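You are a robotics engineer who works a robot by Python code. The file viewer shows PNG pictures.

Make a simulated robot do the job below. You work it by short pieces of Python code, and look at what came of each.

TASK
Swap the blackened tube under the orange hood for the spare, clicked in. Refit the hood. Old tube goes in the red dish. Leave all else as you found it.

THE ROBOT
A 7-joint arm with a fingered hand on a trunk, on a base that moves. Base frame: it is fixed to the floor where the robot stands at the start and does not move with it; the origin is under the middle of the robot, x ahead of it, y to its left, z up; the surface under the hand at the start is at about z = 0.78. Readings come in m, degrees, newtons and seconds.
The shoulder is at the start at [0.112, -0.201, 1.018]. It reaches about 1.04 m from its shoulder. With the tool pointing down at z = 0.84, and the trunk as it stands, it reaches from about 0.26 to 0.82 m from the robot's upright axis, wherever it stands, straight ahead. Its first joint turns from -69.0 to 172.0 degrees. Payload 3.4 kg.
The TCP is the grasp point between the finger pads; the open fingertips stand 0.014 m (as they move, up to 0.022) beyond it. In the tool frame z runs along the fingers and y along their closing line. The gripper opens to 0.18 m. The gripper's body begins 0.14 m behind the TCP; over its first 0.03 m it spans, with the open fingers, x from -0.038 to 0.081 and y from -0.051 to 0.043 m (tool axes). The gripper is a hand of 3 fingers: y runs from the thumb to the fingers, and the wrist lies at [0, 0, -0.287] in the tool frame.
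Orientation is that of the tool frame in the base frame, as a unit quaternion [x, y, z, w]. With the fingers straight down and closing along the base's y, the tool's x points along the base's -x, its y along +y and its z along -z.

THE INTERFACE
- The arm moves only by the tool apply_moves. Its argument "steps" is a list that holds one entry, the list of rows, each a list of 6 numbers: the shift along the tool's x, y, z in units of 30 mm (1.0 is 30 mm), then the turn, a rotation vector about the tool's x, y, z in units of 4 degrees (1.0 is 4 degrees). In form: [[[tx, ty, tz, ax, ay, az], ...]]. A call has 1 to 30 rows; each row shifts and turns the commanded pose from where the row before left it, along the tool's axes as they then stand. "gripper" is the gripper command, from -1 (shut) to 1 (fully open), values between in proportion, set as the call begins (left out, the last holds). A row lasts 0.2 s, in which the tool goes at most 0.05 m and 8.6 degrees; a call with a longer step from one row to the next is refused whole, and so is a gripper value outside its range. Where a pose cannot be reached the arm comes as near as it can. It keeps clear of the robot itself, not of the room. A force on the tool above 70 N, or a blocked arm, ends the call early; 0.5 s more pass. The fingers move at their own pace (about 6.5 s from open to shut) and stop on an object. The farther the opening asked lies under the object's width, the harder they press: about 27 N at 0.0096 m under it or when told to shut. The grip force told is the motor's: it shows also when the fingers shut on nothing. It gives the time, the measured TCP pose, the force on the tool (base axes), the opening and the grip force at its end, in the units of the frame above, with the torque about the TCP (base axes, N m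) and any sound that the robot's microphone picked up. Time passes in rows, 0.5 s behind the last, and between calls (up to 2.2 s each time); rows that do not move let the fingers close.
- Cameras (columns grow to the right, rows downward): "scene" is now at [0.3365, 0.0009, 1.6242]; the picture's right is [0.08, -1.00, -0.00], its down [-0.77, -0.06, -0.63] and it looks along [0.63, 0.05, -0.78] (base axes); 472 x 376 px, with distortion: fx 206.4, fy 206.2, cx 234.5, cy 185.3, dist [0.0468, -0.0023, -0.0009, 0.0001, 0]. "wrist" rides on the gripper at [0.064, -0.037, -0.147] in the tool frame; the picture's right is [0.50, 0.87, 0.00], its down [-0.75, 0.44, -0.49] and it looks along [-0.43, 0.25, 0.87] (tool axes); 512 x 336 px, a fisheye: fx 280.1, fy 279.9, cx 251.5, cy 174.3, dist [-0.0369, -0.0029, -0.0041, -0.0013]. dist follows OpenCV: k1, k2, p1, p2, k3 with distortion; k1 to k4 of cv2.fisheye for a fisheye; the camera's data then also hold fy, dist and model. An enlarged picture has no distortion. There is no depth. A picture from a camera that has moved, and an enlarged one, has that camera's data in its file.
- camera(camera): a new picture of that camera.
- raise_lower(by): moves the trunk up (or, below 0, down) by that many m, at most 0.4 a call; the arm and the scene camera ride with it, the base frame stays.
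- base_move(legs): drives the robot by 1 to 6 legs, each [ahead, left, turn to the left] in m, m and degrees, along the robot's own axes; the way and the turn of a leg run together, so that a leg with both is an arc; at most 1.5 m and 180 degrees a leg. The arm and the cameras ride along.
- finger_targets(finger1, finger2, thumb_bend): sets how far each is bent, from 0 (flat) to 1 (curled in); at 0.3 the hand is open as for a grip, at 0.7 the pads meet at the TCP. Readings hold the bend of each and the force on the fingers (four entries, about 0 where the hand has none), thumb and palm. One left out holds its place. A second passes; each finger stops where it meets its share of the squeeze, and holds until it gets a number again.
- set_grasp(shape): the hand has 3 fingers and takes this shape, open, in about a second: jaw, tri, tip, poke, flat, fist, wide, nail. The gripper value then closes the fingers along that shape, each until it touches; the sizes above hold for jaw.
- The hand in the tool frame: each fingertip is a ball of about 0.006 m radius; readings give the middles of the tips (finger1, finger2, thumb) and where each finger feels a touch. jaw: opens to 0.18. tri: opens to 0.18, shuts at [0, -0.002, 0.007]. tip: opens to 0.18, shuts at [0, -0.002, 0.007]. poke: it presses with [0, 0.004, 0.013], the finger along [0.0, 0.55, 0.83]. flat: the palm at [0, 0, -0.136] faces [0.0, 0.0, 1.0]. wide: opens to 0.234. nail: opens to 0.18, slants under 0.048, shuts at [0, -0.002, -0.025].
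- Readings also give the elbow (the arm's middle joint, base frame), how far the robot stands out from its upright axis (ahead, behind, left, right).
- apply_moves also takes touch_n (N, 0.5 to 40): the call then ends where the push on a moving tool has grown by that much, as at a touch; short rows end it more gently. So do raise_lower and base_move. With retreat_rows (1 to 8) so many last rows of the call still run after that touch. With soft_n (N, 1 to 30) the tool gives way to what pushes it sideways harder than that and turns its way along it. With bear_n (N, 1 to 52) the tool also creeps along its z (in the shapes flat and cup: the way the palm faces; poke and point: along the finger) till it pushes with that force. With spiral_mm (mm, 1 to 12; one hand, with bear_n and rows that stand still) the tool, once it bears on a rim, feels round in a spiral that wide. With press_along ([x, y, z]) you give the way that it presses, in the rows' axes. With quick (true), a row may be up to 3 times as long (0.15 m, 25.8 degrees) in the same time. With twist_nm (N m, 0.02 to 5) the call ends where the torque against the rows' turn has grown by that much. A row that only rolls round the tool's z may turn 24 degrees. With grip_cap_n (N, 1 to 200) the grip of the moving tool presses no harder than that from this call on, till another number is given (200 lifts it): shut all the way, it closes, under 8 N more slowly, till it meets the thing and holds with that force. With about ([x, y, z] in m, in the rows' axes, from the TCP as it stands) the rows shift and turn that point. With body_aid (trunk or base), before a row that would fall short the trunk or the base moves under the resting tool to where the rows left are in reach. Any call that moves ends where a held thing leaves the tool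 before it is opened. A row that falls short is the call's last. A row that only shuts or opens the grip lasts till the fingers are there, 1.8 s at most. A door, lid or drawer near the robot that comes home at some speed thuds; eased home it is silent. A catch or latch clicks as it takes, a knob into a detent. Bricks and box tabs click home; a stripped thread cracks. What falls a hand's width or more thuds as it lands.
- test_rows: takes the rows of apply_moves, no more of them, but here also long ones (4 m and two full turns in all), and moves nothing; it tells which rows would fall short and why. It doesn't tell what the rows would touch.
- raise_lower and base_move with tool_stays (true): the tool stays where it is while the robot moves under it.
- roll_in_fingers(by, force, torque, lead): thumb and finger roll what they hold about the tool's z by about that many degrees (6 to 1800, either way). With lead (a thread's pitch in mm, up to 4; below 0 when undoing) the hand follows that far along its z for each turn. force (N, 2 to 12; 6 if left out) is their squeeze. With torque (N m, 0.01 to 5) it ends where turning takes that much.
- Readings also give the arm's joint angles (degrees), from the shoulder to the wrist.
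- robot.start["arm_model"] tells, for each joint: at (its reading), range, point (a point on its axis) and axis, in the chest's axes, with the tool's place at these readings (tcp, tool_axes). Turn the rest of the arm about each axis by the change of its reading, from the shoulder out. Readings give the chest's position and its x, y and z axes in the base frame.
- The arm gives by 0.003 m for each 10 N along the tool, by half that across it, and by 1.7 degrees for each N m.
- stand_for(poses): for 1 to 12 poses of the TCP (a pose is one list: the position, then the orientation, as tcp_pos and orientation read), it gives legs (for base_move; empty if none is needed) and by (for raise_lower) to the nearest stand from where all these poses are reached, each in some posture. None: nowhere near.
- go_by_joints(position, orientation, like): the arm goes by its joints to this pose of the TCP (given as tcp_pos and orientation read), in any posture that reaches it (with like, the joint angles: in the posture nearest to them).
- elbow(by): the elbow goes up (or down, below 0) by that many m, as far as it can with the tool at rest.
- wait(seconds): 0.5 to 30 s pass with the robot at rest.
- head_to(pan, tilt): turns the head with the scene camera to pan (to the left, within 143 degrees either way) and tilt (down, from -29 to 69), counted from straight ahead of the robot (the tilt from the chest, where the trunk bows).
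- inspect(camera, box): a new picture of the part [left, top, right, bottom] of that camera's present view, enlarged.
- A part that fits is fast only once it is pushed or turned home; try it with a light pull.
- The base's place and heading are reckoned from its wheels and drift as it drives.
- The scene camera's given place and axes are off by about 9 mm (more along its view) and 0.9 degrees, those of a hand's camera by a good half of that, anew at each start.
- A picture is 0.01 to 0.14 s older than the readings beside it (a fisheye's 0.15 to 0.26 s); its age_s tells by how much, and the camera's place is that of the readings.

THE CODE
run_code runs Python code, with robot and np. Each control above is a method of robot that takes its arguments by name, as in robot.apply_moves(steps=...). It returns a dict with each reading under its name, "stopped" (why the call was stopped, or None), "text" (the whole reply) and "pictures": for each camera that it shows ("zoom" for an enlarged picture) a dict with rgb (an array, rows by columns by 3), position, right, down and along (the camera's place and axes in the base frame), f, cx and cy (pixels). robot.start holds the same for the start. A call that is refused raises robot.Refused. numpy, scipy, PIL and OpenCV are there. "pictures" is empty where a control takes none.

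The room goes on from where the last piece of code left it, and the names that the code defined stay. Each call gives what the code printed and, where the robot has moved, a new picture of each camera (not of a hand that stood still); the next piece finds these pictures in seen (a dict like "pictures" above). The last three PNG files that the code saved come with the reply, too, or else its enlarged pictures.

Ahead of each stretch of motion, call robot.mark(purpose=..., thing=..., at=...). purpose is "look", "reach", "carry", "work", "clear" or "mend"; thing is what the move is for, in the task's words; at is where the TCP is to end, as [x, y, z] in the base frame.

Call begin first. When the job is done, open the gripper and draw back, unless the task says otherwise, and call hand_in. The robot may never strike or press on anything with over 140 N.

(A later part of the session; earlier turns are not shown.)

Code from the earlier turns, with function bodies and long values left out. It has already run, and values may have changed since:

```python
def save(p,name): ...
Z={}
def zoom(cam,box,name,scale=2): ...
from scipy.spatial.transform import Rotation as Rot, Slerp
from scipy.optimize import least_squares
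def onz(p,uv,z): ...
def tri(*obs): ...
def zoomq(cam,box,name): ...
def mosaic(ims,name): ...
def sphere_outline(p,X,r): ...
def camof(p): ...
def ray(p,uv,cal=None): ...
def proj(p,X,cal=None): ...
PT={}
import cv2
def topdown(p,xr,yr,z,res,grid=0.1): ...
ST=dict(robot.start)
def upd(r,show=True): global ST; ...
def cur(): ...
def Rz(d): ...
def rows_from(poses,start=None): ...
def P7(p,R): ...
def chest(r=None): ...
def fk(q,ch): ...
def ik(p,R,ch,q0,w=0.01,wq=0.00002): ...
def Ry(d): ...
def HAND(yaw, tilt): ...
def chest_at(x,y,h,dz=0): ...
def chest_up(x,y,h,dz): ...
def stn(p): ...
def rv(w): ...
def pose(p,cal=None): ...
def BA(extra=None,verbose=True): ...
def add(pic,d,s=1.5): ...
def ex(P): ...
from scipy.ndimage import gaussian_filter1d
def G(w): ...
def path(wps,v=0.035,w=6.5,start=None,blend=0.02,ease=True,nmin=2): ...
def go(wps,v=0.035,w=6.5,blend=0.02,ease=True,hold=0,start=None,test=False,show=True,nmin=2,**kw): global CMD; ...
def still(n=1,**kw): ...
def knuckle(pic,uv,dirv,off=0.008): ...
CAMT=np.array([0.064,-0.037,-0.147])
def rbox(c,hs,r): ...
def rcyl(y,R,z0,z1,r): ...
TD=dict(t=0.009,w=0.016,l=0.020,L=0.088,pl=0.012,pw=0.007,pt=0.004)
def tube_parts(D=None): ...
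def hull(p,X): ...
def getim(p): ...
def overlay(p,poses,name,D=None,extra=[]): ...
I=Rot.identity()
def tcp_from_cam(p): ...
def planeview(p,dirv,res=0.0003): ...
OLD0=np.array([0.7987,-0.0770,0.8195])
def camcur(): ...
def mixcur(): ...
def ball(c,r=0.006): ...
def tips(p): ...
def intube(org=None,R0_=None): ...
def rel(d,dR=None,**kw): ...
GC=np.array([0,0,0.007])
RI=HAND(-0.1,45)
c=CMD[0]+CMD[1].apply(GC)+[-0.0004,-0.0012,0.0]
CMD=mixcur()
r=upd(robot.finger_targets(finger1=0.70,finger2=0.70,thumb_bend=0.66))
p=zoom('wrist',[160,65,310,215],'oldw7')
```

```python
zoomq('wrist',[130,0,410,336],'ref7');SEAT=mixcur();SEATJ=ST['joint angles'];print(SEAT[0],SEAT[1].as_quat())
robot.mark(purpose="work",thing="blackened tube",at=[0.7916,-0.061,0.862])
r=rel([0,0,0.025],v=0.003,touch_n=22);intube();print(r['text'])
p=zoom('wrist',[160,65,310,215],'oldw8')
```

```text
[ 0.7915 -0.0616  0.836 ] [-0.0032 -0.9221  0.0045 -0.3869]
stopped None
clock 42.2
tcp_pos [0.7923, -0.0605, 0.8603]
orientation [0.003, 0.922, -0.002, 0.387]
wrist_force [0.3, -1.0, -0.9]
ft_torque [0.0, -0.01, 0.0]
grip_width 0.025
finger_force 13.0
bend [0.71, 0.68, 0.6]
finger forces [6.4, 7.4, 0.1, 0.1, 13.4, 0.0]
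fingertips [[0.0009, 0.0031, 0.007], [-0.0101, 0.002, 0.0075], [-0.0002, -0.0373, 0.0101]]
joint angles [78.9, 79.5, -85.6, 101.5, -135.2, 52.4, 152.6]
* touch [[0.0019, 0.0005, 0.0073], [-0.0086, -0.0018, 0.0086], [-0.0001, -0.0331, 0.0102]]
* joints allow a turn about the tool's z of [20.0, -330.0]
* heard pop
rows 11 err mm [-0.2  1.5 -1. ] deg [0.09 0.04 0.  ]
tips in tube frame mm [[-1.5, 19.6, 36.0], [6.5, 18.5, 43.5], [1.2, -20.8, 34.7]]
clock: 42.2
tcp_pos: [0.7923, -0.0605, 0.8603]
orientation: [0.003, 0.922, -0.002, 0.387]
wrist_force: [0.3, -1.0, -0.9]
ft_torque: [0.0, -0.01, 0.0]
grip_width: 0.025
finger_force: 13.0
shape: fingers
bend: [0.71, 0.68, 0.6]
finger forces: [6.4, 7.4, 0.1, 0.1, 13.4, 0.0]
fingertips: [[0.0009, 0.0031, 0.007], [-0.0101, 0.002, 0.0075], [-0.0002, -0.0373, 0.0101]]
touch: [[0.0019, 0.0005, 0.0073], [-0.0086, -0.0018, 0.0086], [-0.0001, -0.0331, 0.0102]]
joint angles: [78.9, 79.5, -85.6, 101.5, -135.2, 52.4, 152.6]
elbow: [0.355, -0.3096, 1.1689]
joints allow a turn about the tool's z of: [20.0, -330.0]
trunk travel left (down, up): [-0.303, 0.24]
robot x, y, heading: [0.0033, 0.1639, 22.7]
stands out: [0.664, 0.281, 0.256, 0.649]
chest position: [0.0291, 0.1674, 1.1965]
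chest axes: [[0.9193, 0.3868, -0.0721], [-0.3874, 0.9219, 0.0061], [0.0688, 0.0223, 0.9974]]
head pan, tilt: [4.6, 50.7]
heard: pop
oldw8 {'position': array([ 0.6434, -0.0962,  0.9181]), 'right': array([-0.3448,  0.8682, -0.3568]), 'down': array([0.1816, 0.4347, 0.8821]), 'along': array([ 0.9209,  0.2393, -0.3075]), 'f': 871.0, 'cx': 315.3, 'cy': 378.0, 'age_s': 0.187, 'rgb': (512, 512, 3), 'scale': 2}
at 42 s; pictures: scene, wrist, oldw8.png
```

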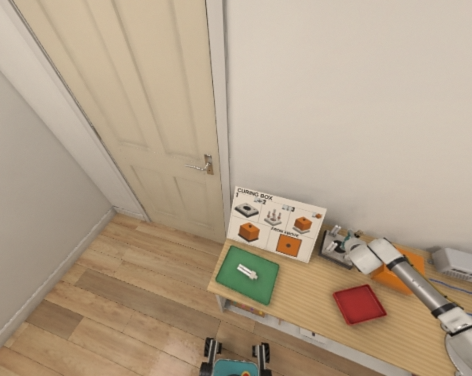

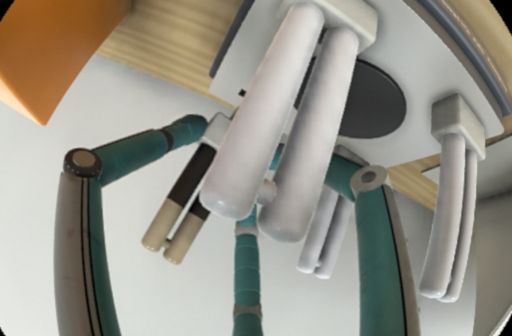

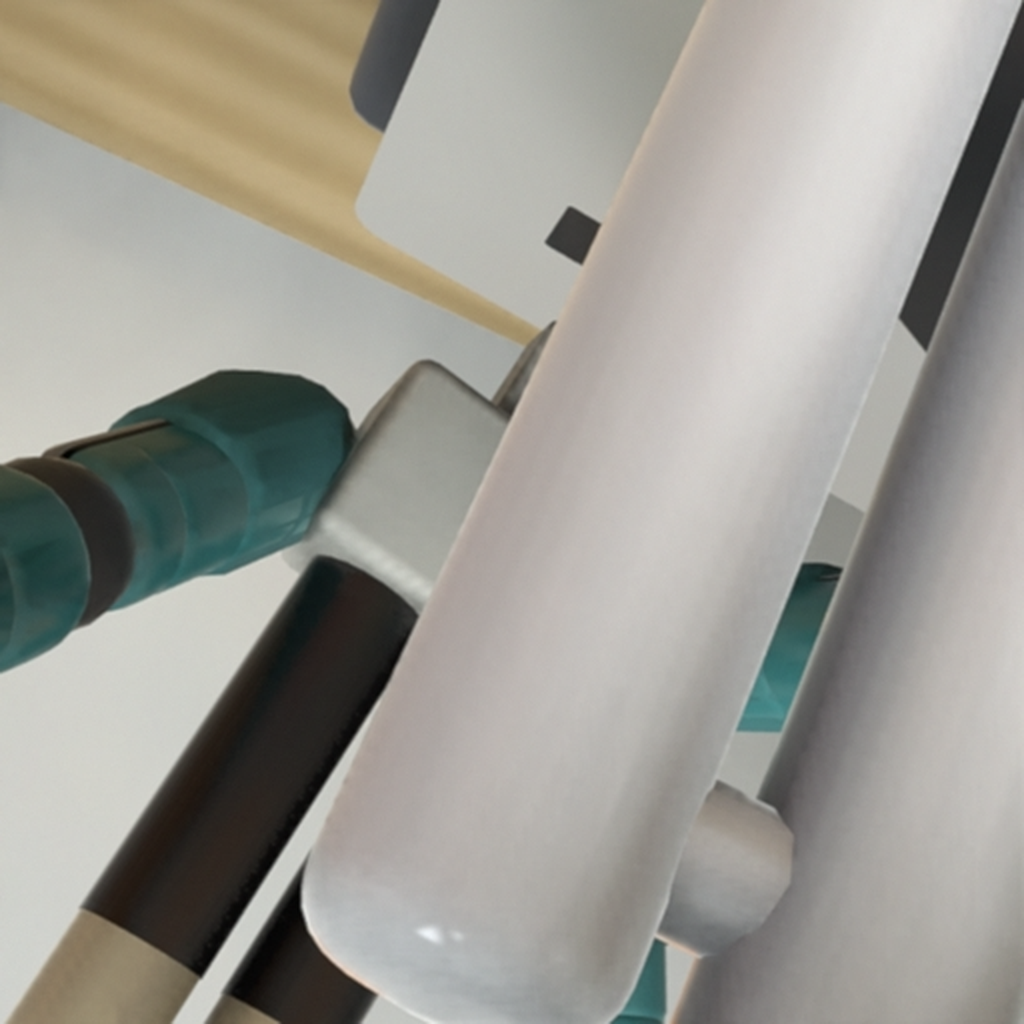

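```python
zoomq('wrist',[130,0,410,336],'ref8');zoomq('wrist',[130,80,330,280],'hold8')
robot.mark(purpose="carry",thing="blackened tube",at=[0.552,-0.188,0.802])
r=rel([-0.004,0,0.075],v=0.02)
p=zoom('wrist',[130,80,330,280],'hold9')
p=zoom('wrist',[235,0,335,85],'sock9')
```

```text
stopped None
clock 43.9
tcp_pos [0.7884, -0.0609, 0.9367]
orientation [0.003, 0.922, -0.002, 0.387]
wrist_force [0.3, -0.6, -0.2]
ft_torque [0.01, 0.04, 0.0]
grip_width 0.025
finger_force 13.4
bend [0.71, 0.68, 0.6]
finger forces [6.4, 7.5, 0.0, 0.1, 13.4, 0.1]
fingertips [[0.0009, 0.0031, 0.007], [-0.0101, 0.002, 0.0075], [-0.0002, -0.0373, 0.0101]]
joint angles [83.2, 82.1, -80.1, 104.3, -128.0, 59.5, 145.5]
* touch [[0.0022, -0.0004, 0.0068], [-0.0089, -0.002, 0.0076], [0.0001, -0.0337, 0.0092]]
* joints allow a turn about the tool's z of [20.0, -320.0]
rows 6 err mm [-0.1  1.1  0.4] deg [0.09 0.04 0.  ]
hold9 {'position': array([ 0.6389, -0.0971,  0.9935]), 'right': array([-0.3448,  0.8685, -0.3563]), 'down': array([0.1817, 0.4341, 0.8823]), 'along': array([ 0.9209,  0.2395, -0.3076]), 'f': 629.1, 'cx': 315.9, 'cy': 239.5, 'age_s': 0.189, 'rgb': (512, 512, 3), 'scale': 2}
sock9 {'position': array([ 0.6389, -0.0971,  0.9935]), 'right': array([-0.3448,  0.8685, -0.3563]), 'down': array([0.1817, 0.4341, 0.8823]), 'along': array([ 0.9209,  0.2395, -0.3076]), 'f': 1173.9, 'cx': 81.4, 'cy': 900.5, 'age_s': 0.189, 'rgb': (512, 512, 3), 'scale': 2}
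at 44 s; pictures: scene, wrist, hold9.png, sock9.png
```

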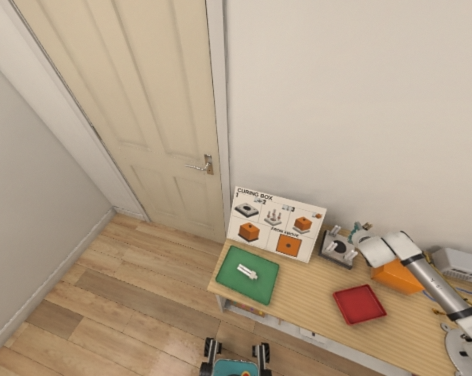

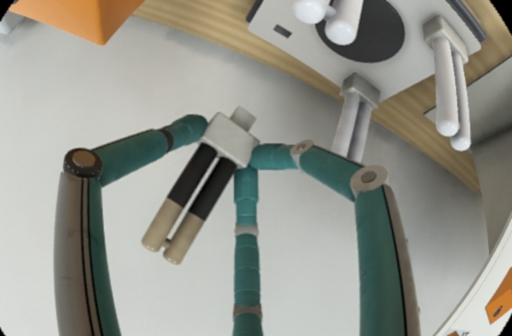

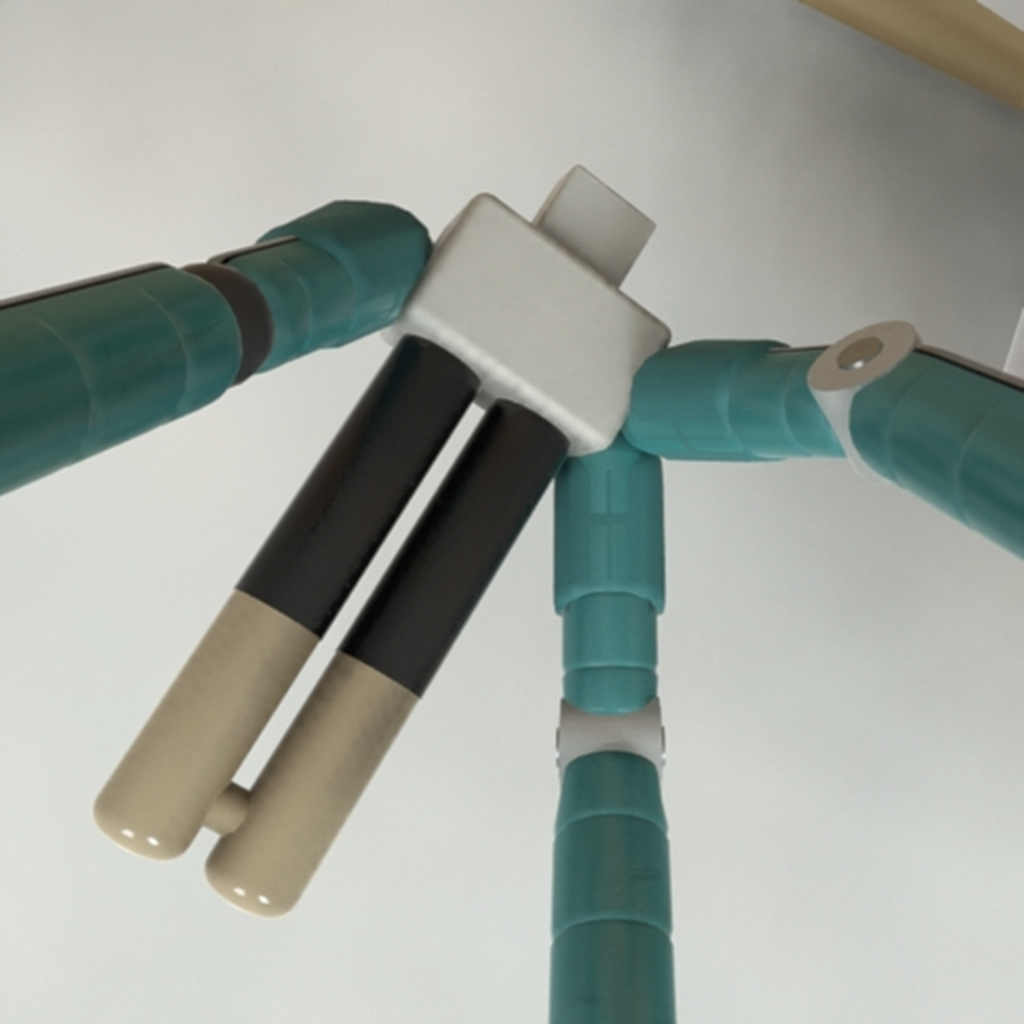

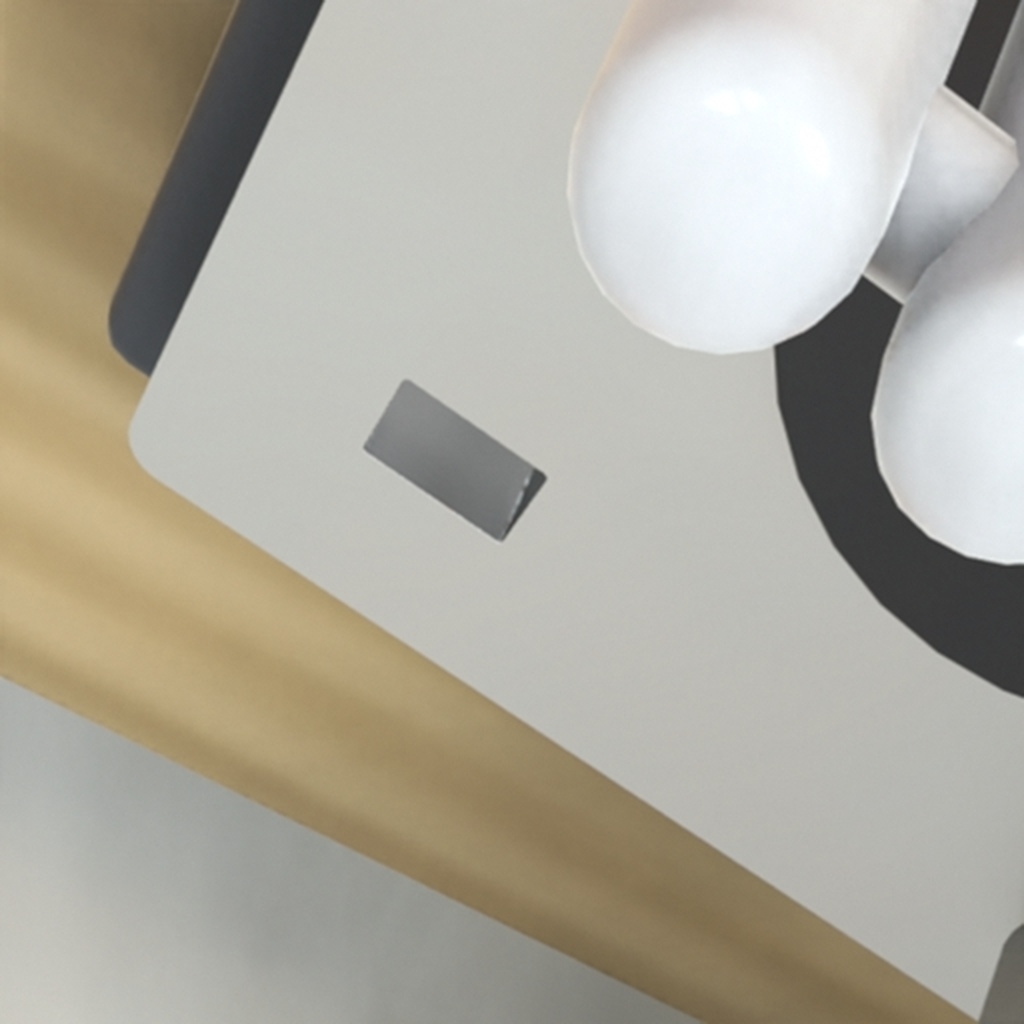

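```python
from scipy.ndimage import map_coordinates
def sdist(h,pts):
    a=h;b=np.roll(h,-1,0);e=b-a;L=np.linalg.norm(e,axis=1);k=L>1e-6;a,e,L=a[k],e[k],L[k]
    n=np.c_[e[:,1],-e[:,0]]/L[:,None];n*=np.sign(np.sum(n*(a-h.mean(0)),1))[:,None]
    return np.max(np.einsum('pij,ij->pi',np.array(pts,float)[:,None]-a[None],n),1)
def fit_sil(views,t0,R0_,dims=(),D=None,prior=None,sig=1.0):
    D=dict(D or TD);base=tube_parts(D)
    def un(x):
        D2=dict(D)
        for i,k in enumerate(dims): D2[k]=D[k]+x[6+i]
        return t0+x[:3],Rot.from_rotvec(x[3:6])*R0_,D2
    def f(x):
        t,R,D2=un(x);parts=tube_parts(D2) if dims else base;res=[x[6:]/0.002]
        for p,pts in views:
            for i,q in pts.items():
                if len(q): res.append(sdist(hull(p,t+R.apply(parts[i])),q)/sig)
        if prior is not None: res.append(x[:6]/np.array(prior))
        return np.concatenate(res)
    n=6+len(dims);h=np.r_[[2e-5]*3,[5e-4]*3,[2e-5]*len(dims)]
    def J(x): return np.stack([(f(x+h*e)-f(x-h*e))/(2*h@e) for e in np.eye(n)],1)
    s=least_squares(f,np.zeros(n),jac=J,loss='soft_l1',f_scale=1,x_scale='jac',max_nfev=25)
    t,R,D2=un(s.x);return t,R,D2,np.sqrt(np.mean(s.fun**2)),np.sqrt(np.diag(np.linalg.pinv(s.jac.T@s.jac)))
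def snap(p,pts,t,R,rad=5):
    parts=tube_parts();im=np.array(getim(p)).astype(float);im=cv2.GaussianBlur(im,(0,0),1.0);out={}
    for i,q in pts.items():
        h=hull(p,t+R.apply(parts[i]));q=np.array(q,float)
        n=np.c_[sdist(h,q+[1,0])-sdist(h,q-[1,0]),sdist(h,q+[0,1])-sdist(h,q-[0,1])];n/=np.linalg.norm(n,axis=1)[:,None]
        s=np.arange(-rad,rad+.01,0.25);o=[]
        for a,b in zip(q,n):
            prof=np.mean([[map_coordinates(im[...,c],((a+k*np.array([-b[1],b[0]]))+s[:,None]*b)[:,::-1].T,order=1) for c in range(3)] for k in (-3,-1.5,0,1.5,3)],0)
            g=np.linalg.norm(gaussian_filter1d(prof,3,axis=1,order=1,mode='nearest'),axis=0);o.append(a+s[np.argmax(g)]*b)
        out[i]=np.array(o)
    return out
p=Z['hold9'];th,Rh=tcp_from_cam(p)
pts={0:[(484,193),(510,206),(640,304),(670,334),(455,219),(382,334),(395,316),(590,453),(484,407)],
1:[(380,367),(270,544),(200,647),(130,752),(95,815),(125,849),(162,859),(240,762),(300,668),(400,514)],
2:[(450,477),(370,605),(300,715),(206,868),(240,908),(275,916),(330,845),(400,727),(500,566)],
3:[(558,190),(545,208),(595,177),(640,209),(643,247),(630,268)]}
t,R,_,e,sd=fit_sil([(p,pts)],th+[0.007,-0.017,-0.017],I);print(t,R.as_rotvec(degrees=True),e)
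pts=snap(p,pts,t,R)
t,R,D2,e,sd=fit_sil([(p,pts)],t,R,dims=('pl','pw','pt','L'));print(t,R.as_rotvec(degrees=True),e,D2,sd)
overlay(p,[(t,R)],'o1.png',D2)
INH=(Rh.inv().apply(t-th),Rh.inv()*R);print(INH[0],(INH[1]*HAND(0,45)).as_rotvec(degrees=True))
sk=np.array([onz(Z['sock9'],uv,0.8185) for uv in [(404,377),(362,447),(501,543),(548,477)]]);print(sk,sk.mean(0))
print([onz(Z['oldw8'],uv,0.8185) for uv in [(569,205),(544,243)]])
print(tri((Z['sock9'],(404,377)),(Z['oldw8'],(569,205))),tri((Z['sock9'],(362,447)),(Z['oldw8'],(544,243))))
zoomq('wrist',[235,0,490,170],'ref9');zoom('scene',[316,215,376,272],'box9');
```

```text
[ 0.7942 -0.076   0.9202] [6.7417 6.0697 0.0525] 2.7624162809945974
[ 0.7967 -0.076   0.9195] [ 6.8516  2.8994 -1.1761] 1.4859531139081903 {'t': 0.009, 'w': 0.016, 'l': 0.02, 'L': np.float64(0.08825718897263979), 'pl': np.float64(0.01291075152588862), 'pw': np.float64(0.007026526996531329), 'pt': np.float64(0.003983218383932486)} [0.0008 0.0001 0.0003 0.0022 0.0146 0.0149 0.0008 0.0002 0.0015 0.0003]
[ 0.006  -0.0147  0.0172] [-4.2908  3.3245  5.4036]
[[ 0.7967 -0.084   0.8185]
 [ 0.8051 -0.084   0.8185]
 [ 0.8052 -0.0692  0.8185]
 [ 0.7967 -0.0692  0.8185]] [ 0.8009 -0.0766  0.8185]
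[array([ 0.7977, -0.0835,  0.8185]), array([ 0.8061, -0.0834,  0.8185])]
(array([ 0.7953, -0.0839,  0.82  ]), [0.0002, 0.0002]) (array([ 0.8036, -0.0839,  0.82  ]), [0.0002, 0.0002])
box9 {'position': array([0.1165, 0.2075, 1.818 ]), 'right': array([ 0.4604, -0.8877, -0.0063]), 'down': array([-0.6895, -0.3532, -0.6323]), 'along': array([ 0.5591,  0.2955, -0.7747]), 'f': 1375.4, 'cx': -493.5, 'cy': -194.6, 'age_s': 0.022, 'rgb': (376, 472, 3), 'scale': 2}
at 44 s; pictures: o1.png, box9.png
```

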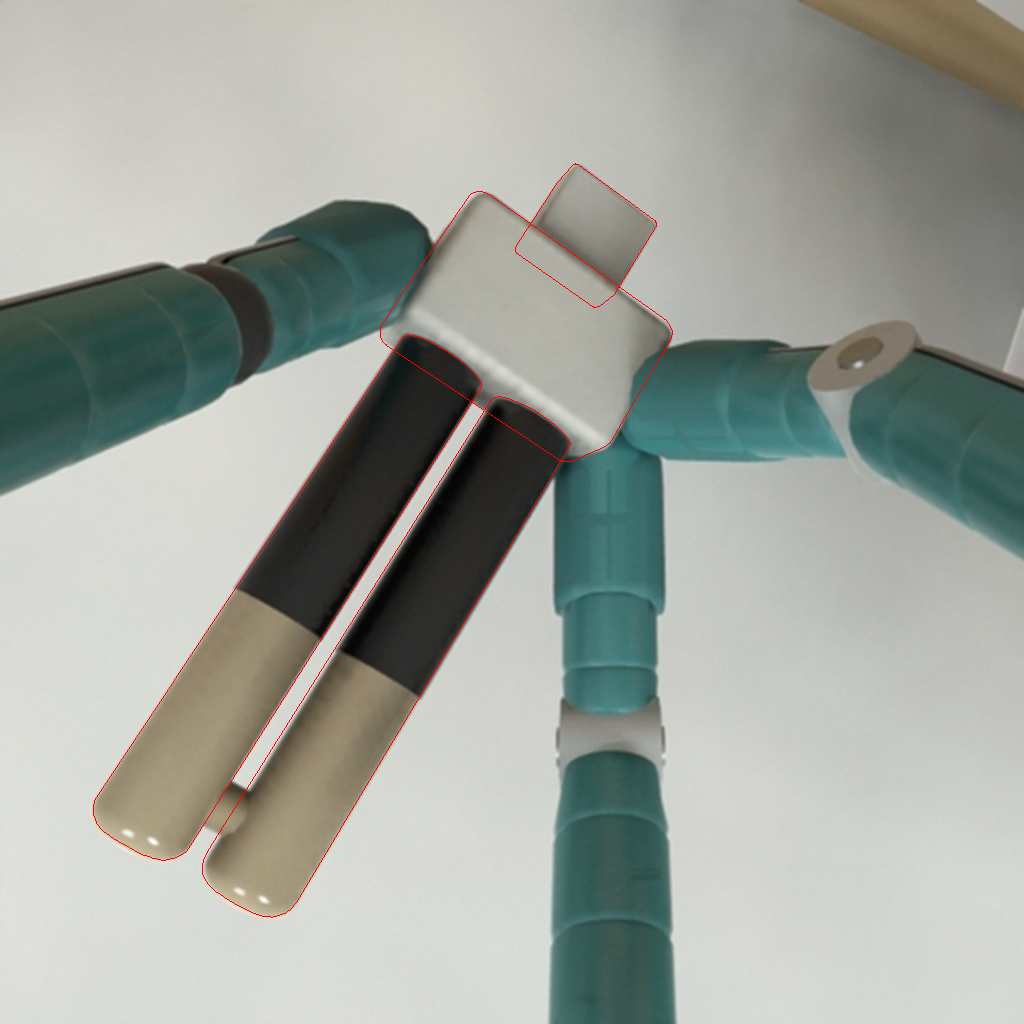

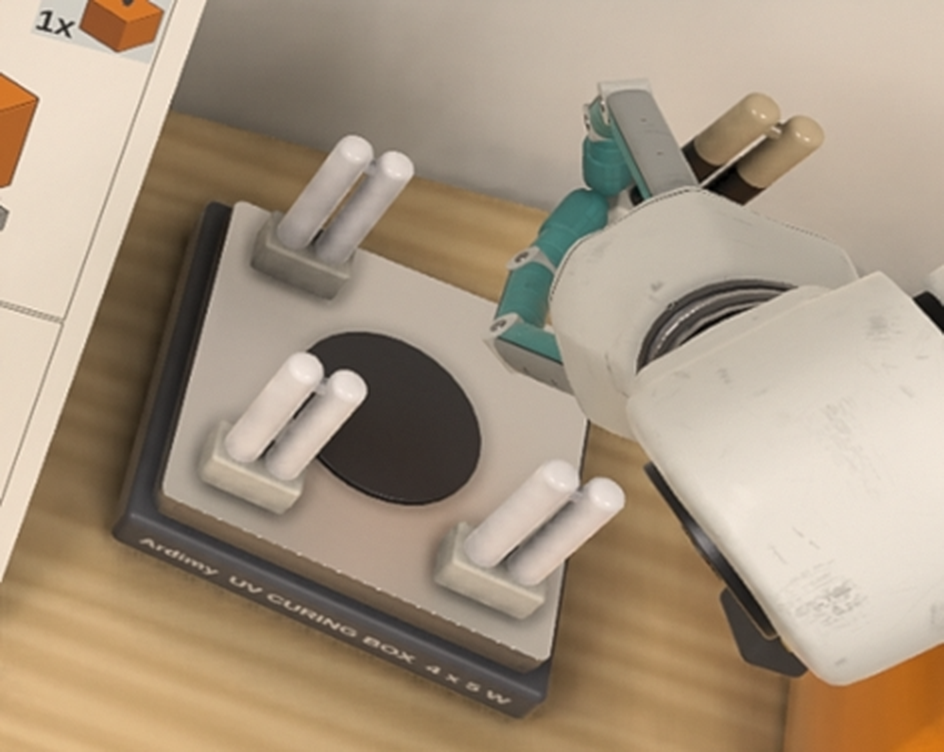

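```python
print([proj(Z['box9'],t+R.apply([0,s,0.086])) for s in (.007,-.007)],proj(Z['box9'],PT['FRr']),proj(Z['box9'],PT['FLl']))
dc=np.array([onz(Z['dishw'],uv,0.805) for uv in [(150,432),(868,288),(946,790),(333,890)]]);print(dc,dc.mean(0))
DC=dc.mean(0);ax=(dc[1]+dc[2]-dc[0]-dc[3]);hd=np.degrees(np.arctan2(ax[1],ax[0]));print(hd)
def FLAT(yaw): return Rz(yaw)*Ry(90)
def hand_for(org,Rt,inh):
    Rh=Rt*inh[1].inv();return np.array(org)-Rh.apply(inh[0]),Rh
Rt=FLAT(126);org=np.array([DC[0],DC[1],0.793])+Rt.apply([0,-0.004,-0.045])
pd,Rd=hand_for(org,Rt,INH);print(pd,Rd.as_matrix())
sl=Slerp([0,1],Rot.concatenate([CMD[1],Rd]))
wps=[([0.765,-0.068,0.965],sl(0.07)),([0.63,-0.135,0.955],sl(0.62)),([pd[0]+0.005,pd[1],0.88],sl(0.95)),(pd+[0,0,0.018],Rd)]
go(wps,start=CMD,test=True,w=7.5)
print(robot.test_rows(steps=[rows_from(wps+[(pd,Rd)])])['text'])
for q,Q in path(wps,start=CMD,w=7.5):
    o=q+Q.apply(INH[0]);Qt=Q*INH[1];print(q,o+Qt.apply([0,0,-.012]),o+Qt.apply([0,0,.088]),q+Q.apply(CAMT))
```

```text
[array([763.1572, 109.9045]), array([806.1318, 130.3849])] [605.021  493.9217] [304.9679 367.0629]
[[ 0.5494 -0.2547  0.805 ]
 [ 0.4411 -0.1275  0.805 ]
 [ 0.5323 -0.051   0.805 ]
 [ 0.6413 -0.1794  0.805 ]] [ 0.541  -0.1531  0.805 ]
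130.36163947543358
[ 0.5491 -0.1855  0.802 ] [[ 0.5135 -0.7328  0.4465]
 [-0.5431 -0.6804 -0.4921]
 [ 0.6644  0.0102 -0.7473]]
23 every row is in reach
fingertips at the last pose, as now bent (base frame): [[0.551, -0.19, 0.815], [0.547, -0.184, 0.807], [0.581, -0.163, 0.812]]
every row is in reach
fingertips at the last pose, as now bent (base frame): [[0.551, -0.191, 0.797], [0.547, -0.185, 0.789], [0.581, -0.165, 0.793]]
[ 0.783  -0.0634  0.9429] [ 0.7905 -0.0774  0.915 ] [ 0.7966 -0.0862  1.0144] [ 0.6348 -0.102   1.0031]
[ 0.7723 -0.0664  0.9548] [ 0.7799 -0.0815  0.9275] [ 0.7889 -0.0843  1.027 ] [ 0.628  -0.11    1.0209]
[ 0.7581 -0.0716  0.9634] [ 0.7662 -0.0882  0.9371] [ 0.7787 -0.0818  1.0361] [ 0.6207 -0.1217  1.0387]
[ 0.7458 -0.0775  0.9636] [ 0.7544 -0.0955  0.9384] [ 0.7696 -0.0798  1.036 ] [ 0.6159 -0.1328  1.0482]
[ 0.7337 -0.0836  0.9627] [ 0.743  -0.1028  0.9388] [ 0.76   -0.0776  1.034 ] [ 0.6122 -0.1424  1.0568]
[ 0.7215 -0.0896  0.9618] [ 0.7317 -0.1099  0.9391] [ 0.7496 -0.0753  1.0313] [ 0.609  -0.1505  1.0652]
[ 0.7094 -0.0956  0.9609] [ 0.7206 -0.1168  0.9396] [ 0.7384 -0.0732  1.0278] [ 0.6063 -0.157   1.0734]
[ 0.6973 -0.1016  0.96  ] [ 0.7096 -0.1235  0.94  ] [ 0.7264 -0.0712  1.0236] [ 0.6039 -0.162   1.0813]
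[ 0.6851 -0.1076  0.9591] [ 0.6987 -0.13    0.9405] [ 0.7135 -0.0695  1.0188] [ 0.6017 -0.1653  1.0886]
[ 0.673  -0.1137  0.9582] [ 0.6879 -0.1363  0.9409] [ 0.6999 -0.0683  1.0133] [ 0.5994 -0.1672  1.0953]
[ 0.6609 -0.1197  0.9573] [ 0.6771 -0.1423  0.9413] [ 0.6854 -0.0677  1.0074] [ 0.597  -0.1675  1.1012]
[ 0.6487 -0.1257  0.9564] [ 0.6664 -0.1481  0.9417] [ 0.6702 -0.0678  1.0011] [ 0.5943 -0.1665  1.1062]
[ 0.6367 -0.1318  0.9549] [ 0.6558 -0.1538  0.9414] [ 0.6544 -0.0687  0.9938] [ 0.5911 -0.1644  1.1096]
[ 0.6249 -0.1386  0.9491] [ 0.6454 -0.1599  0.9366] [ 0.6382 -0.071   0.982 ] [ 0.5877 -0.1617  1.1077]
[ 0.6135 -0.146   0.9387] [ 0.6354 -0.1664  0.9271] [ 0.6218 -0.0751  0.9654] [ 0.5838 -0.1588  1.1   ]
[ 0.6021 -0.1536  0.9274] [ 0.6254 -0.1729  0.9167] [ 0.6049 -0.0802  0.948 ] [ 0.5791 -0.1552  1.0904]
[ 0.5908 -0.1611  0.9162] [ 0.6153 -0.1792  0.9062] [ 0.5877 -0.0863  0.9306] [ 0.5735 -0.1509  1.0795]
[ 0.5794 -0.1687  0.905 ] [ 0.6051 -0.1854  0.8954] [ 0.5702 -0.0934  0.9133] [ 0.5668 -0.1462  1.0675]
[ 0.5681 -0.1762  0.8936] [ 0.5948 -0.1914  0.8845] [ 0.5524 -0.1016  0.8962] [ 0.559  -0.1413  1.0542]
[ 0.5579 -0.1827  0.8793] [ 0.5855 -0.1964  0.8703] [ 0.5361 -0.1097  0.8768] [ 0.551  -0.136   1.0369]
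[ 0.5522 -0.1853  0.8532] [ 0.5804 -0.1977  0.8442] [ 0.5258 -0.114   0.847 ] [ 0.5462 -0.1296  1.0079]
[ 0.5501 -0.1855  0.8312] [ 0.5786 -0.1972  0.8222] [ 0.5211 -0.1154  0.8231] [ 0.5444 -0.125   0.9842]
[ 0.5491 -0.1855  0.82  ] [ 0.5777 -0.1969  0.811 ] [ 0.519 -0.116  0.811] [ 0.5435 -0.1227  0.972 ]
at 44 s; pictures: scene, wrist
```

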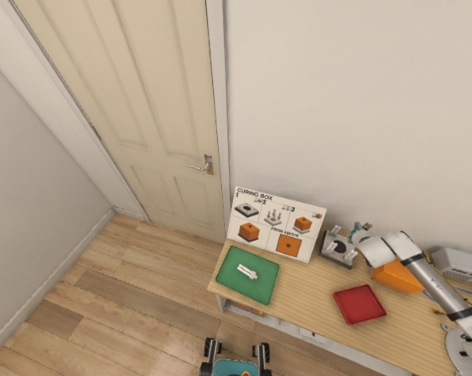

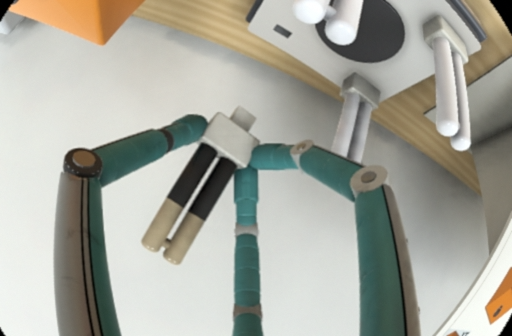

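```python
robot.mark(purpose="carry",thing="blackened tube",at=[float(v) for v in pd])
r=go(wps,start=CMD,w=7.5)
if not r['stopped'] and np.linalg.norm(cur()[0]-CMD[0])<0.008:
    r=go([(pd-[0,0,0.006],Rd)],start=CMD,v=0.0025,ease=False,touch_n=2)
p=zoom('wrist',[90,30,390,330],'dish10')
```

```text
stopped None
clock 49.1
tcp_pos [0.5496, -0.185, 0.8194]
orientation [0.858, -0.371, 0.325, 0.146]
wrist_force [-0.2, 0.9, -0.5]
ft_torque [-0.02, 0.02, 0.02]
grip_width 0.0249
finger_force 14.2
bend [0.71, 0.68, 0.6]
finger forces [6.5, 7.4, 0.0, 0.0, 13.5, 0.0]
fingertips [[0.0009, 0.0031, 0.007], [-0.0101, 0.002, 0.0075], [-0.0002, -0.0373, 0.0101]]
joint angles [68.5, 89.3, -85.8, 130.0, -142.3, 93.0, 26.9]
* touch [[0.0012, 0.0004, 0.0068], [-0.0102, -0.002, 0.0075], [-0.0005, -0.0328, 0.0104]]
* joints allow a turn about the tool's z of [140.0, -190.0]
rows 23 err mm [ 0.5  0.5 -0.6] deg [-0.03 -0.1   0.15]
stopped stopped in row 9: the force on the tool changed by as much as was asked; the commanded pose now lies on the row's line, as far along as the tool got
clock 51.4
tcp_pos [0.5481, -0.1844, 0.8035]
orientation [0.858, -0.371, 0.325, 0.146]
wrist_force [0.5, 0.9, -1.0]
ft_torque [0.0, 0.01, -0.01]
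grip_width 0.0249
finger_force 10.7
bend [0.66, 0.71, 0.61]
finger forces [5.2, 5.5, 0.1, 0.0, 10.7, 0.1]
fingertips [[0.0132, 0.0062, 0.0083], [0.0025, 0.0092, 0.0072], [0.0, -0.0322, 0.01]]
joint angles [66.8, 88.2, -86.6, 128.9, -143.9, 91.7, 28.3]
* touch [[0.0133, 0.0023, 0.0081], [0.0005, 0.0052, 0.007], [0.0005, -0.0287, 0.0098]]
* joints allow a turn about the tool's z of [140.0, -200.0]
* stopped in row 9 the force on the tool changed by as much as was asked; the commanded pose now lies on the row's line, as far along as the tool got
rows 10 err mm [-1.   1.1  7.5] deg [-0.03 -0.1   0.15]
dish10 {'position': array([ 0.5427, -0.1224,  0.9539]), 'right': array([-0.3771, -0.8614,  0.3406]), 'down': array([-0.9261,  0.3545, -0.1289]), 'along': array([-0.0096, -0.364 , -0.9313]), 'f': 358.6, 'cx': 281.5, 'cy': 242.8, 'age_s': 0.195, 'rgb': (512, 512, 3), 'scale': 2}
at 51 s; pictures: scene, wrist, dish10.png
```

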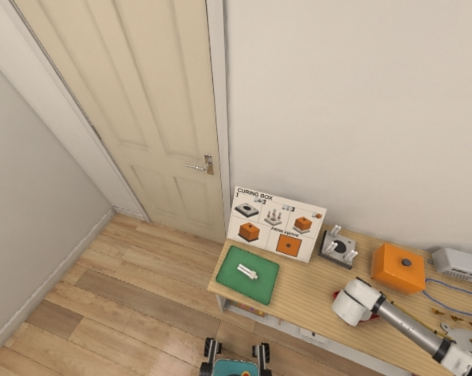

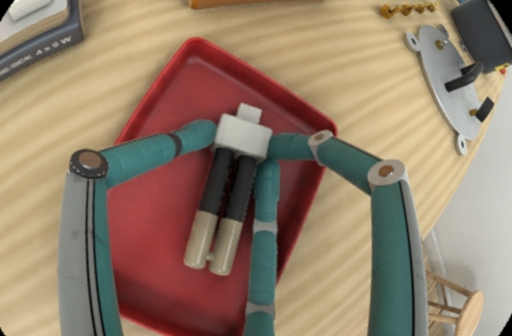

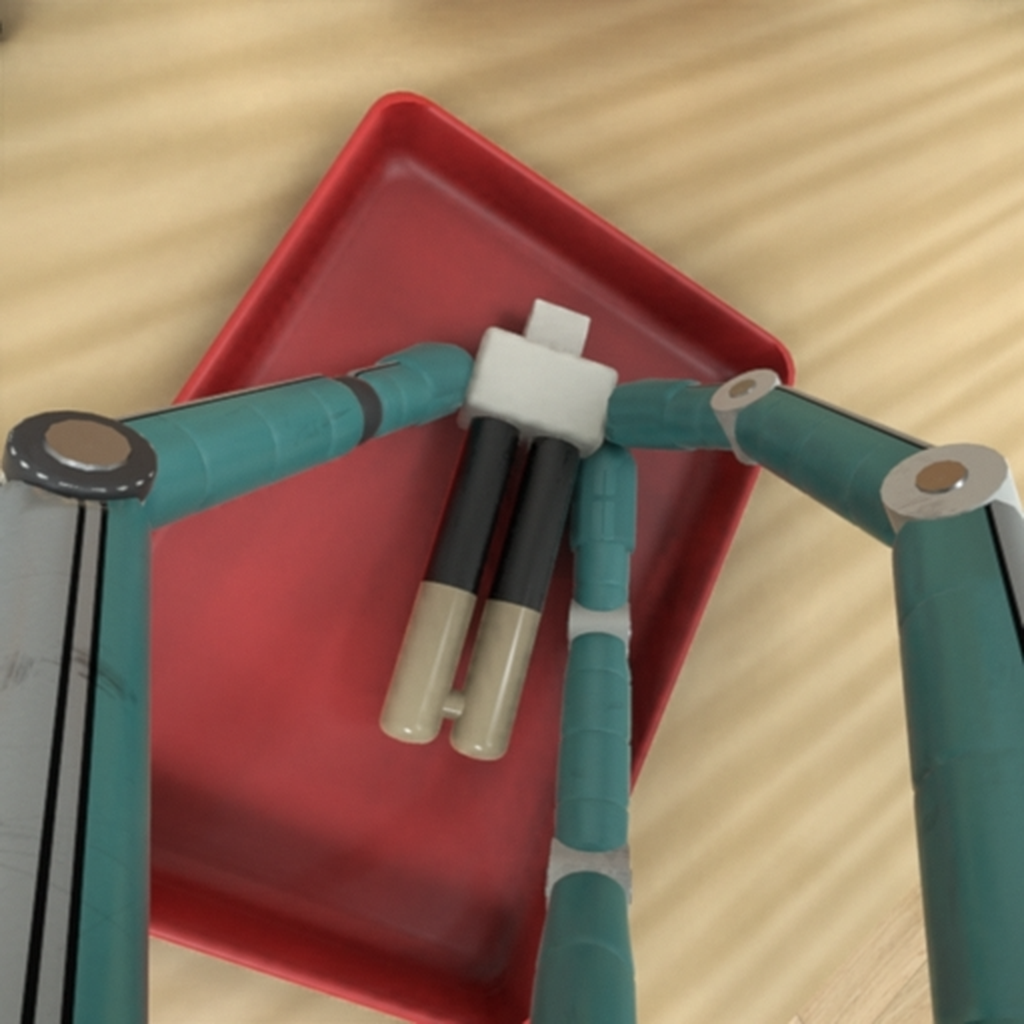

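```python
CMD=mixcur()
robot.mark(purpose="clear",thing="blackened tube",at=[0.53,-0.16,0.86])
r=rel([0,0,-0.0005],ease=False,nmin=1,grip_cap_n=12)
p=zoom('wrist',[130,80,330,280],'hold11',1)
```

```text
stopped None
clock 52.2
tcp_pos [0.5481, -0.1844, 0.8039]
orientation [0.857, -0.372, 0.325, 0.146]
wrist_force [0.2, 0.2, -0.7]
ft_torque [0.01, -0.01, 0.01]
grip_width 0.0253
finger_force 9.2
bend [0.66, 0.68, 0.61]
finger forces [7.6, 1.8, 0.0, 0.1, 9.1, 0.1]
fingertips [[0.0138, 0.006, 0.0093], [-0.0104, 0.0024, 0.0089], [0.0001, -0.0306, 0.009]]
joint angles [66.8, 88.3, -86.6, 128.9, -143.9, 91.7, 28.3]
* touch [[0.0136, 0.0033, 0.0093], [-0.0383, 0.013, -0.0386], [0.0017, -0.0269, 0.0094]]
* joints allow a turn about the tool's z of [140.0, -200.0]
rows 1 err mm [-0.2  0.4  1.7] deg [-0.   -0.08 -0.1 ]
hold11 {'position': array([ 0.5426, -0.1224,  0.9543]), 'right': array([-0.3772, -0.8613,  0.3406]), 'down': array([-0.9261,  0.3546, -0.129 ]), 'along': array([-0.0097, -0.364 , -0.9313]), 'f': 629.1, 'cx': 315.9, 'cy': 239.5, 'age_s': 0.196, 'rgb': (512, 512, 3), 'scale': 1}
at 52 s; pictures: scene, wrist, hold11.png
```

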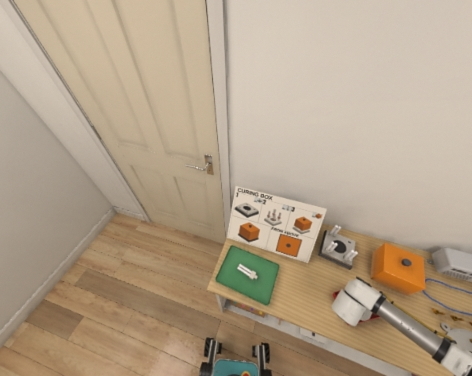

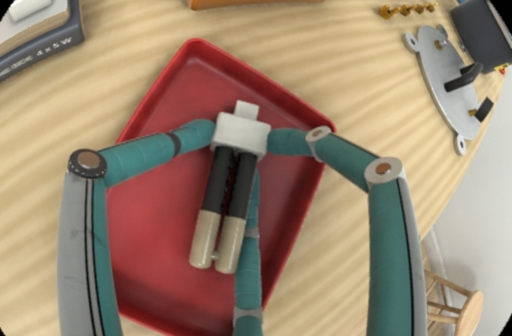

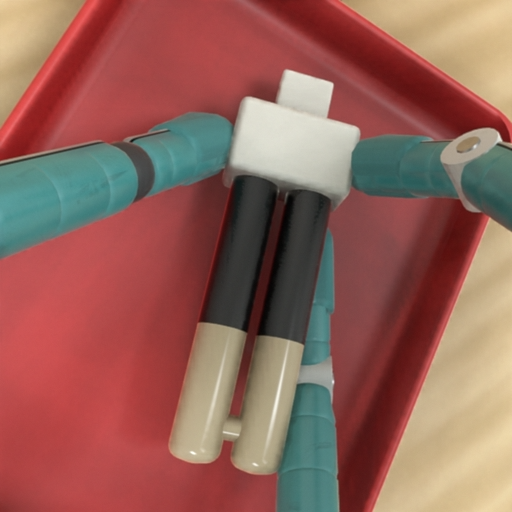

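```python
p=zoom('wrist',[130,80,330,280],'hold11',2);th,Rh=tcp_from_cam(p)
pts={0:[(492,194),(525,202),(690,243),(720,260),(472,225),(450,360),(680,403),(697,385)],1:[(452,430),(410,610),(365,800),(340,890),(390,926),(445,860),(470,750),(515,560)],2:[(560,450),(520,640),(480,820),(463,910),(515,948),(570,860),(600,700),(635,520)],3:[(560,180),(590,142),(640,156),(661,200)]}
t,R,_,e,sd=fit_sil([(p,pts)],th+Rh.apply(INH[0]),Rh*INH[1]);pts=snap(p,pts,t,R);t,R,_,e,sd=fit_sil([(p,pts)],t,R)
print(t,(FLAT(126).inv()*R).as_rotvec(degrees=True),e)
print('lowest',[round(float((t+R.apply(X))[:,2].min()),4) for X in tube_parts()]);intube(t,R)
print([Rz(-130).apply(c-DC) for c in tips(p)],Rz(-130).apply(t-DC))
overlay(p,[(t,R)],'hold11.png',extra=[ball(c) for c in tips(p)]);
```

```text
hold11 {'position': array([ 0.5426, -0.1224,  0.9543]), 'right': array([-0.3772, -0.8613,  0.3406]), 'down': array([-0.9261,  0.3546, -0.129 ]), 'along': array([-0.0097, -0.364 , -0.9313]), 'f': 629.1, 'cx': 315.9, 'cy': 239.5, 'age_s': 0.196, 'rgb': (512, 512, 3), 'scale': 2}
[ 0.5715 -0.1908  0.7985] [-18.1749  -1.0336  11.2303] 2.2506545481600697
lowest [0.7871, 0.7921, 0.7948, 0.7928]
tips in tube frame mm [[-3.1, 18.7, 7.6], [12.0, 8.8, 24.2], [-1.0, -20.2, 10.4]]
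[array([-0.046 ,  0.02  , -0.0004]), array([-0.0275,  0.0175, -0.0162]), array([-0.0338, -0.016 , -0.0097])] [-0.0485  0.0009 -0.0065]
at 52 s; pictures: hold11.png
```

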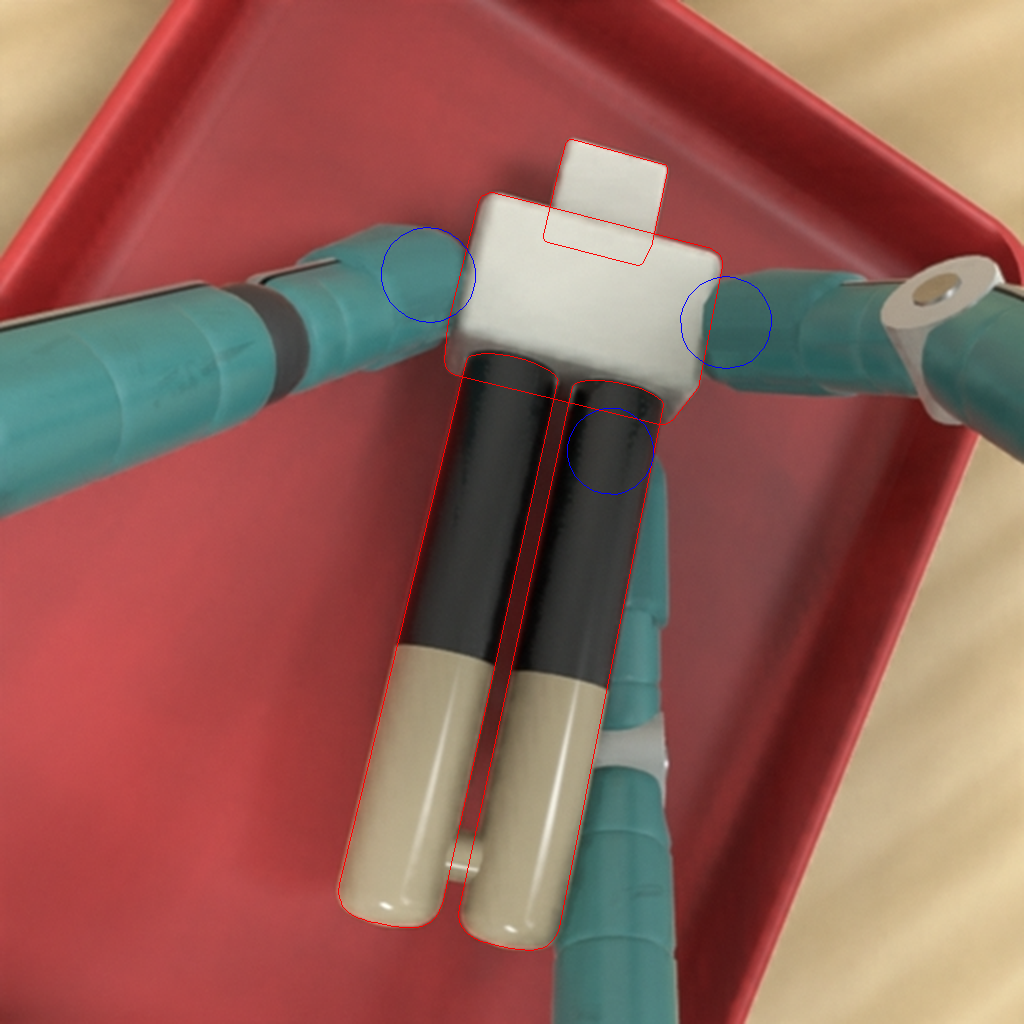

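```python
r=upd(robot.finger_targets(finger1=0.66,finger2=0.70,thumb_bend=0.51))
p=zoom('wrist',[130,80,330,280],'hold12',1)
```

```text
stopped None
clock 53.3
tcp_pos [0.5482, -0.1844, 0.8037]
orientation [0.857, -0.372, 0.325, 0.146]
wrist_force [-0.3, -0.7, -0.5]
ft_torque [0.02, 0.0, -0.01]
grip_width 0.0443
finger_force 0.1
bend [0.66, 0.7, 0.51]
finger forces [0.0, 0.1, 0.1, 0.0, 0.1, 0.0]
fingertips [[0.0133, 0.0084, 0.008], [-0.0055, 0.0026, 0.0077], [0.0004, -0.0489, 0.008]]
joint angles [66.8, 88.2, -86.6, 128.9, -143.9, 91.7, 28.3]
* mean force [0.26, -0.19, -0.2]
hold12 {'position': array([ 0.5427, -0.1224,  0.9541]), 'right': array([-0.3773, -0.8613,  0.3405]), 'down': array([-0.926 ,  0.3547, -0.1291]), 'along': array([-0.0095, -0.364 , -0.9313]), 'f': 629.1, 'cx': 315.9, 'cy': 239.5, 'age_s': 0.184, 'rgb': (512, 512, 3), 'scale': 1}
at 53 s; pictures: scene, wrist, hold12.png
```

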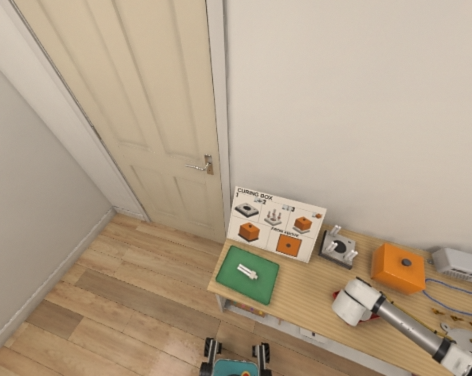

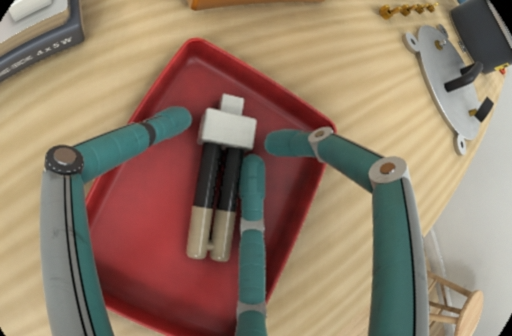

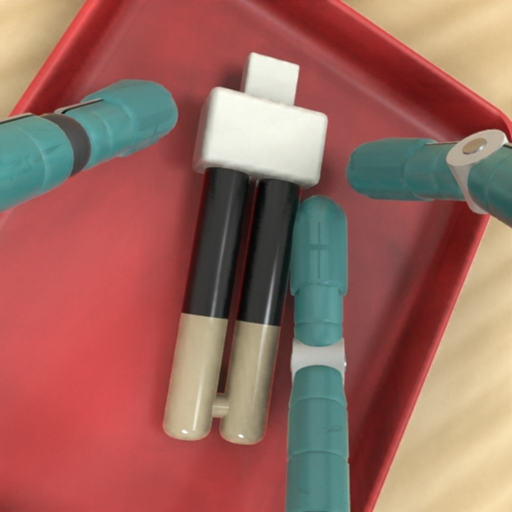

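```python
print({k:PT[k] for k in ['sp1','sp2','sp3','sp4']})
SP=((PT['sp2']+PT['sp3'])/2+[0,-0.001,-0.008],FLAT(84.8))
def grasp_pose(org,Rt,a=0.0115,h=0.0012,y=0.0185,tilt=45):
    Rh=Rt*HAND(0,tilt);return org+Rt.apply([-h,y,a])-Rh.apply(GC),Rh
pg,Rg=grasp_pose(*SP,y=0.022);print(pg)
p,R=CMD
wps=[(p+[0,0,0.03]+R.apply([0,0.002,0]),R),([0.52,-0.13,0.875],Slerp([0,1],Rot.concatenate([R,Rg]))(0.15)),(pg+[0.005,-0.04,0.065],Rg),(pg+[0,0,0.026],Rg)]
go(wps+[(pg,Rg)],start=CMD,test=True)
```

```text
{'sp1': array([0.4525, 0.2955, 0.8014]), 'sp2': array([0.4512, 0.2774, 0.8011]), 'sp3': array([0.4204, 0.2803, 0.8015]), 'sp4': array([0.4223, 0.2982, 0.8011])}
[0.4154 0.2962 0.7994]
19 every row is in reach
fingertips at the last pose, as now bent (base frame): [[0.408, 0.283, 0.805], [0.414, 0.296, 0.792], [0.467, 0.287, 0.795]]
at 53 s; pictures: scene, wrist
```

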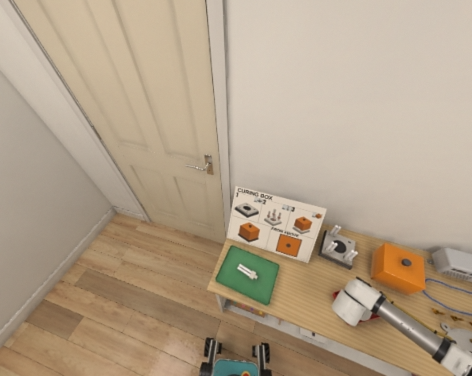

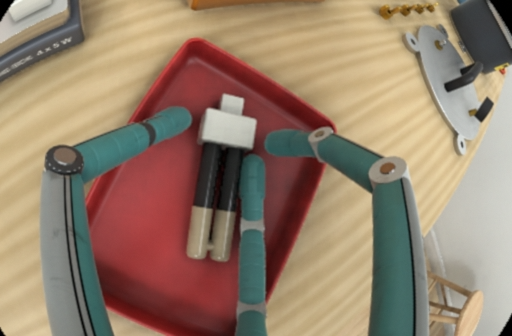

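```python
robot.mark(purpose="reach",thing="spare tube",at=[float(v) for v in pg])
r=go(wps,start=CMD,v=0.032,blend=0.012,grip_cap_n=200,hold=1)
p=zoom('wrist',[130,60,330,260],'sp13');overlay(p,[SP],'sp13.png',extra=[ball(c) for c in tips(p)])
p=zoom('scene',[225,252,275,292],'sps13');overlay(p,[SP],'sps13.png');
```

```text
stopped None
clock 58.1
tcp_pos [0.4173, 0.2971, 0.8269]
orientation [-0.624, 0.681, -0.258, -0.284]
wrist_force [0.1, 0.1, -0.1]
ft_torque [-0.01, 0.0, 0.03]
grip_width 0.0437
finger_force 0.0
bend [0.66, 0.7, 0.52]
finger forces [0.0, 0.0, 0.0, 0.1, 0.1, 0.0]
fingertips [[0.0133, 0.0084, 0.008], [-0.0042, 0.0028, 0.0077], [-0.0004, -0.0493, 0.0082]]
joint angles [95.7, -2.0, -121.8, 67.7, -72.5, 106.6, 93.1]
* joints allow a turn about the tool's z of [80.0, -260.0]
rows 21 err mm [1.9 0.9 1.5] deg [-0.1   0.18  0.13]
sp13 {'position': array([0.4587, 0.3525, 0.975 ]), 'right': array([-0.8933, -0.2711,  0.3586]), 'down': array([-0.3529,  0.917 , -0.1859]), 'along': array([-0.2784, -0.2926, -0.9149]), 'f': 627.3, 'cx': 316.6, 'cy': 296.7, 'age_s': 0.18, 'rgb': (512, 512, 3), 'scale': 2}
sps13 {'position': array([0.1149, 0.2161, 1.8189]), 'right': array([ 0.4605, -0.8877, -0.0017]), 'down': array([-0.6892, -0.3563, -0.631 ]), 'along': array([ 0.5595,  0.2917, -0.7758]), 'f': 1958.2, 'cx': 89.9, 'cy': -628.4, 'age_s': 0.046, 'rgb': (376, 472, 3), 'scale': 2}
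at 58 s; pictures: scene, wrist, sp13.png, sps13.png
```

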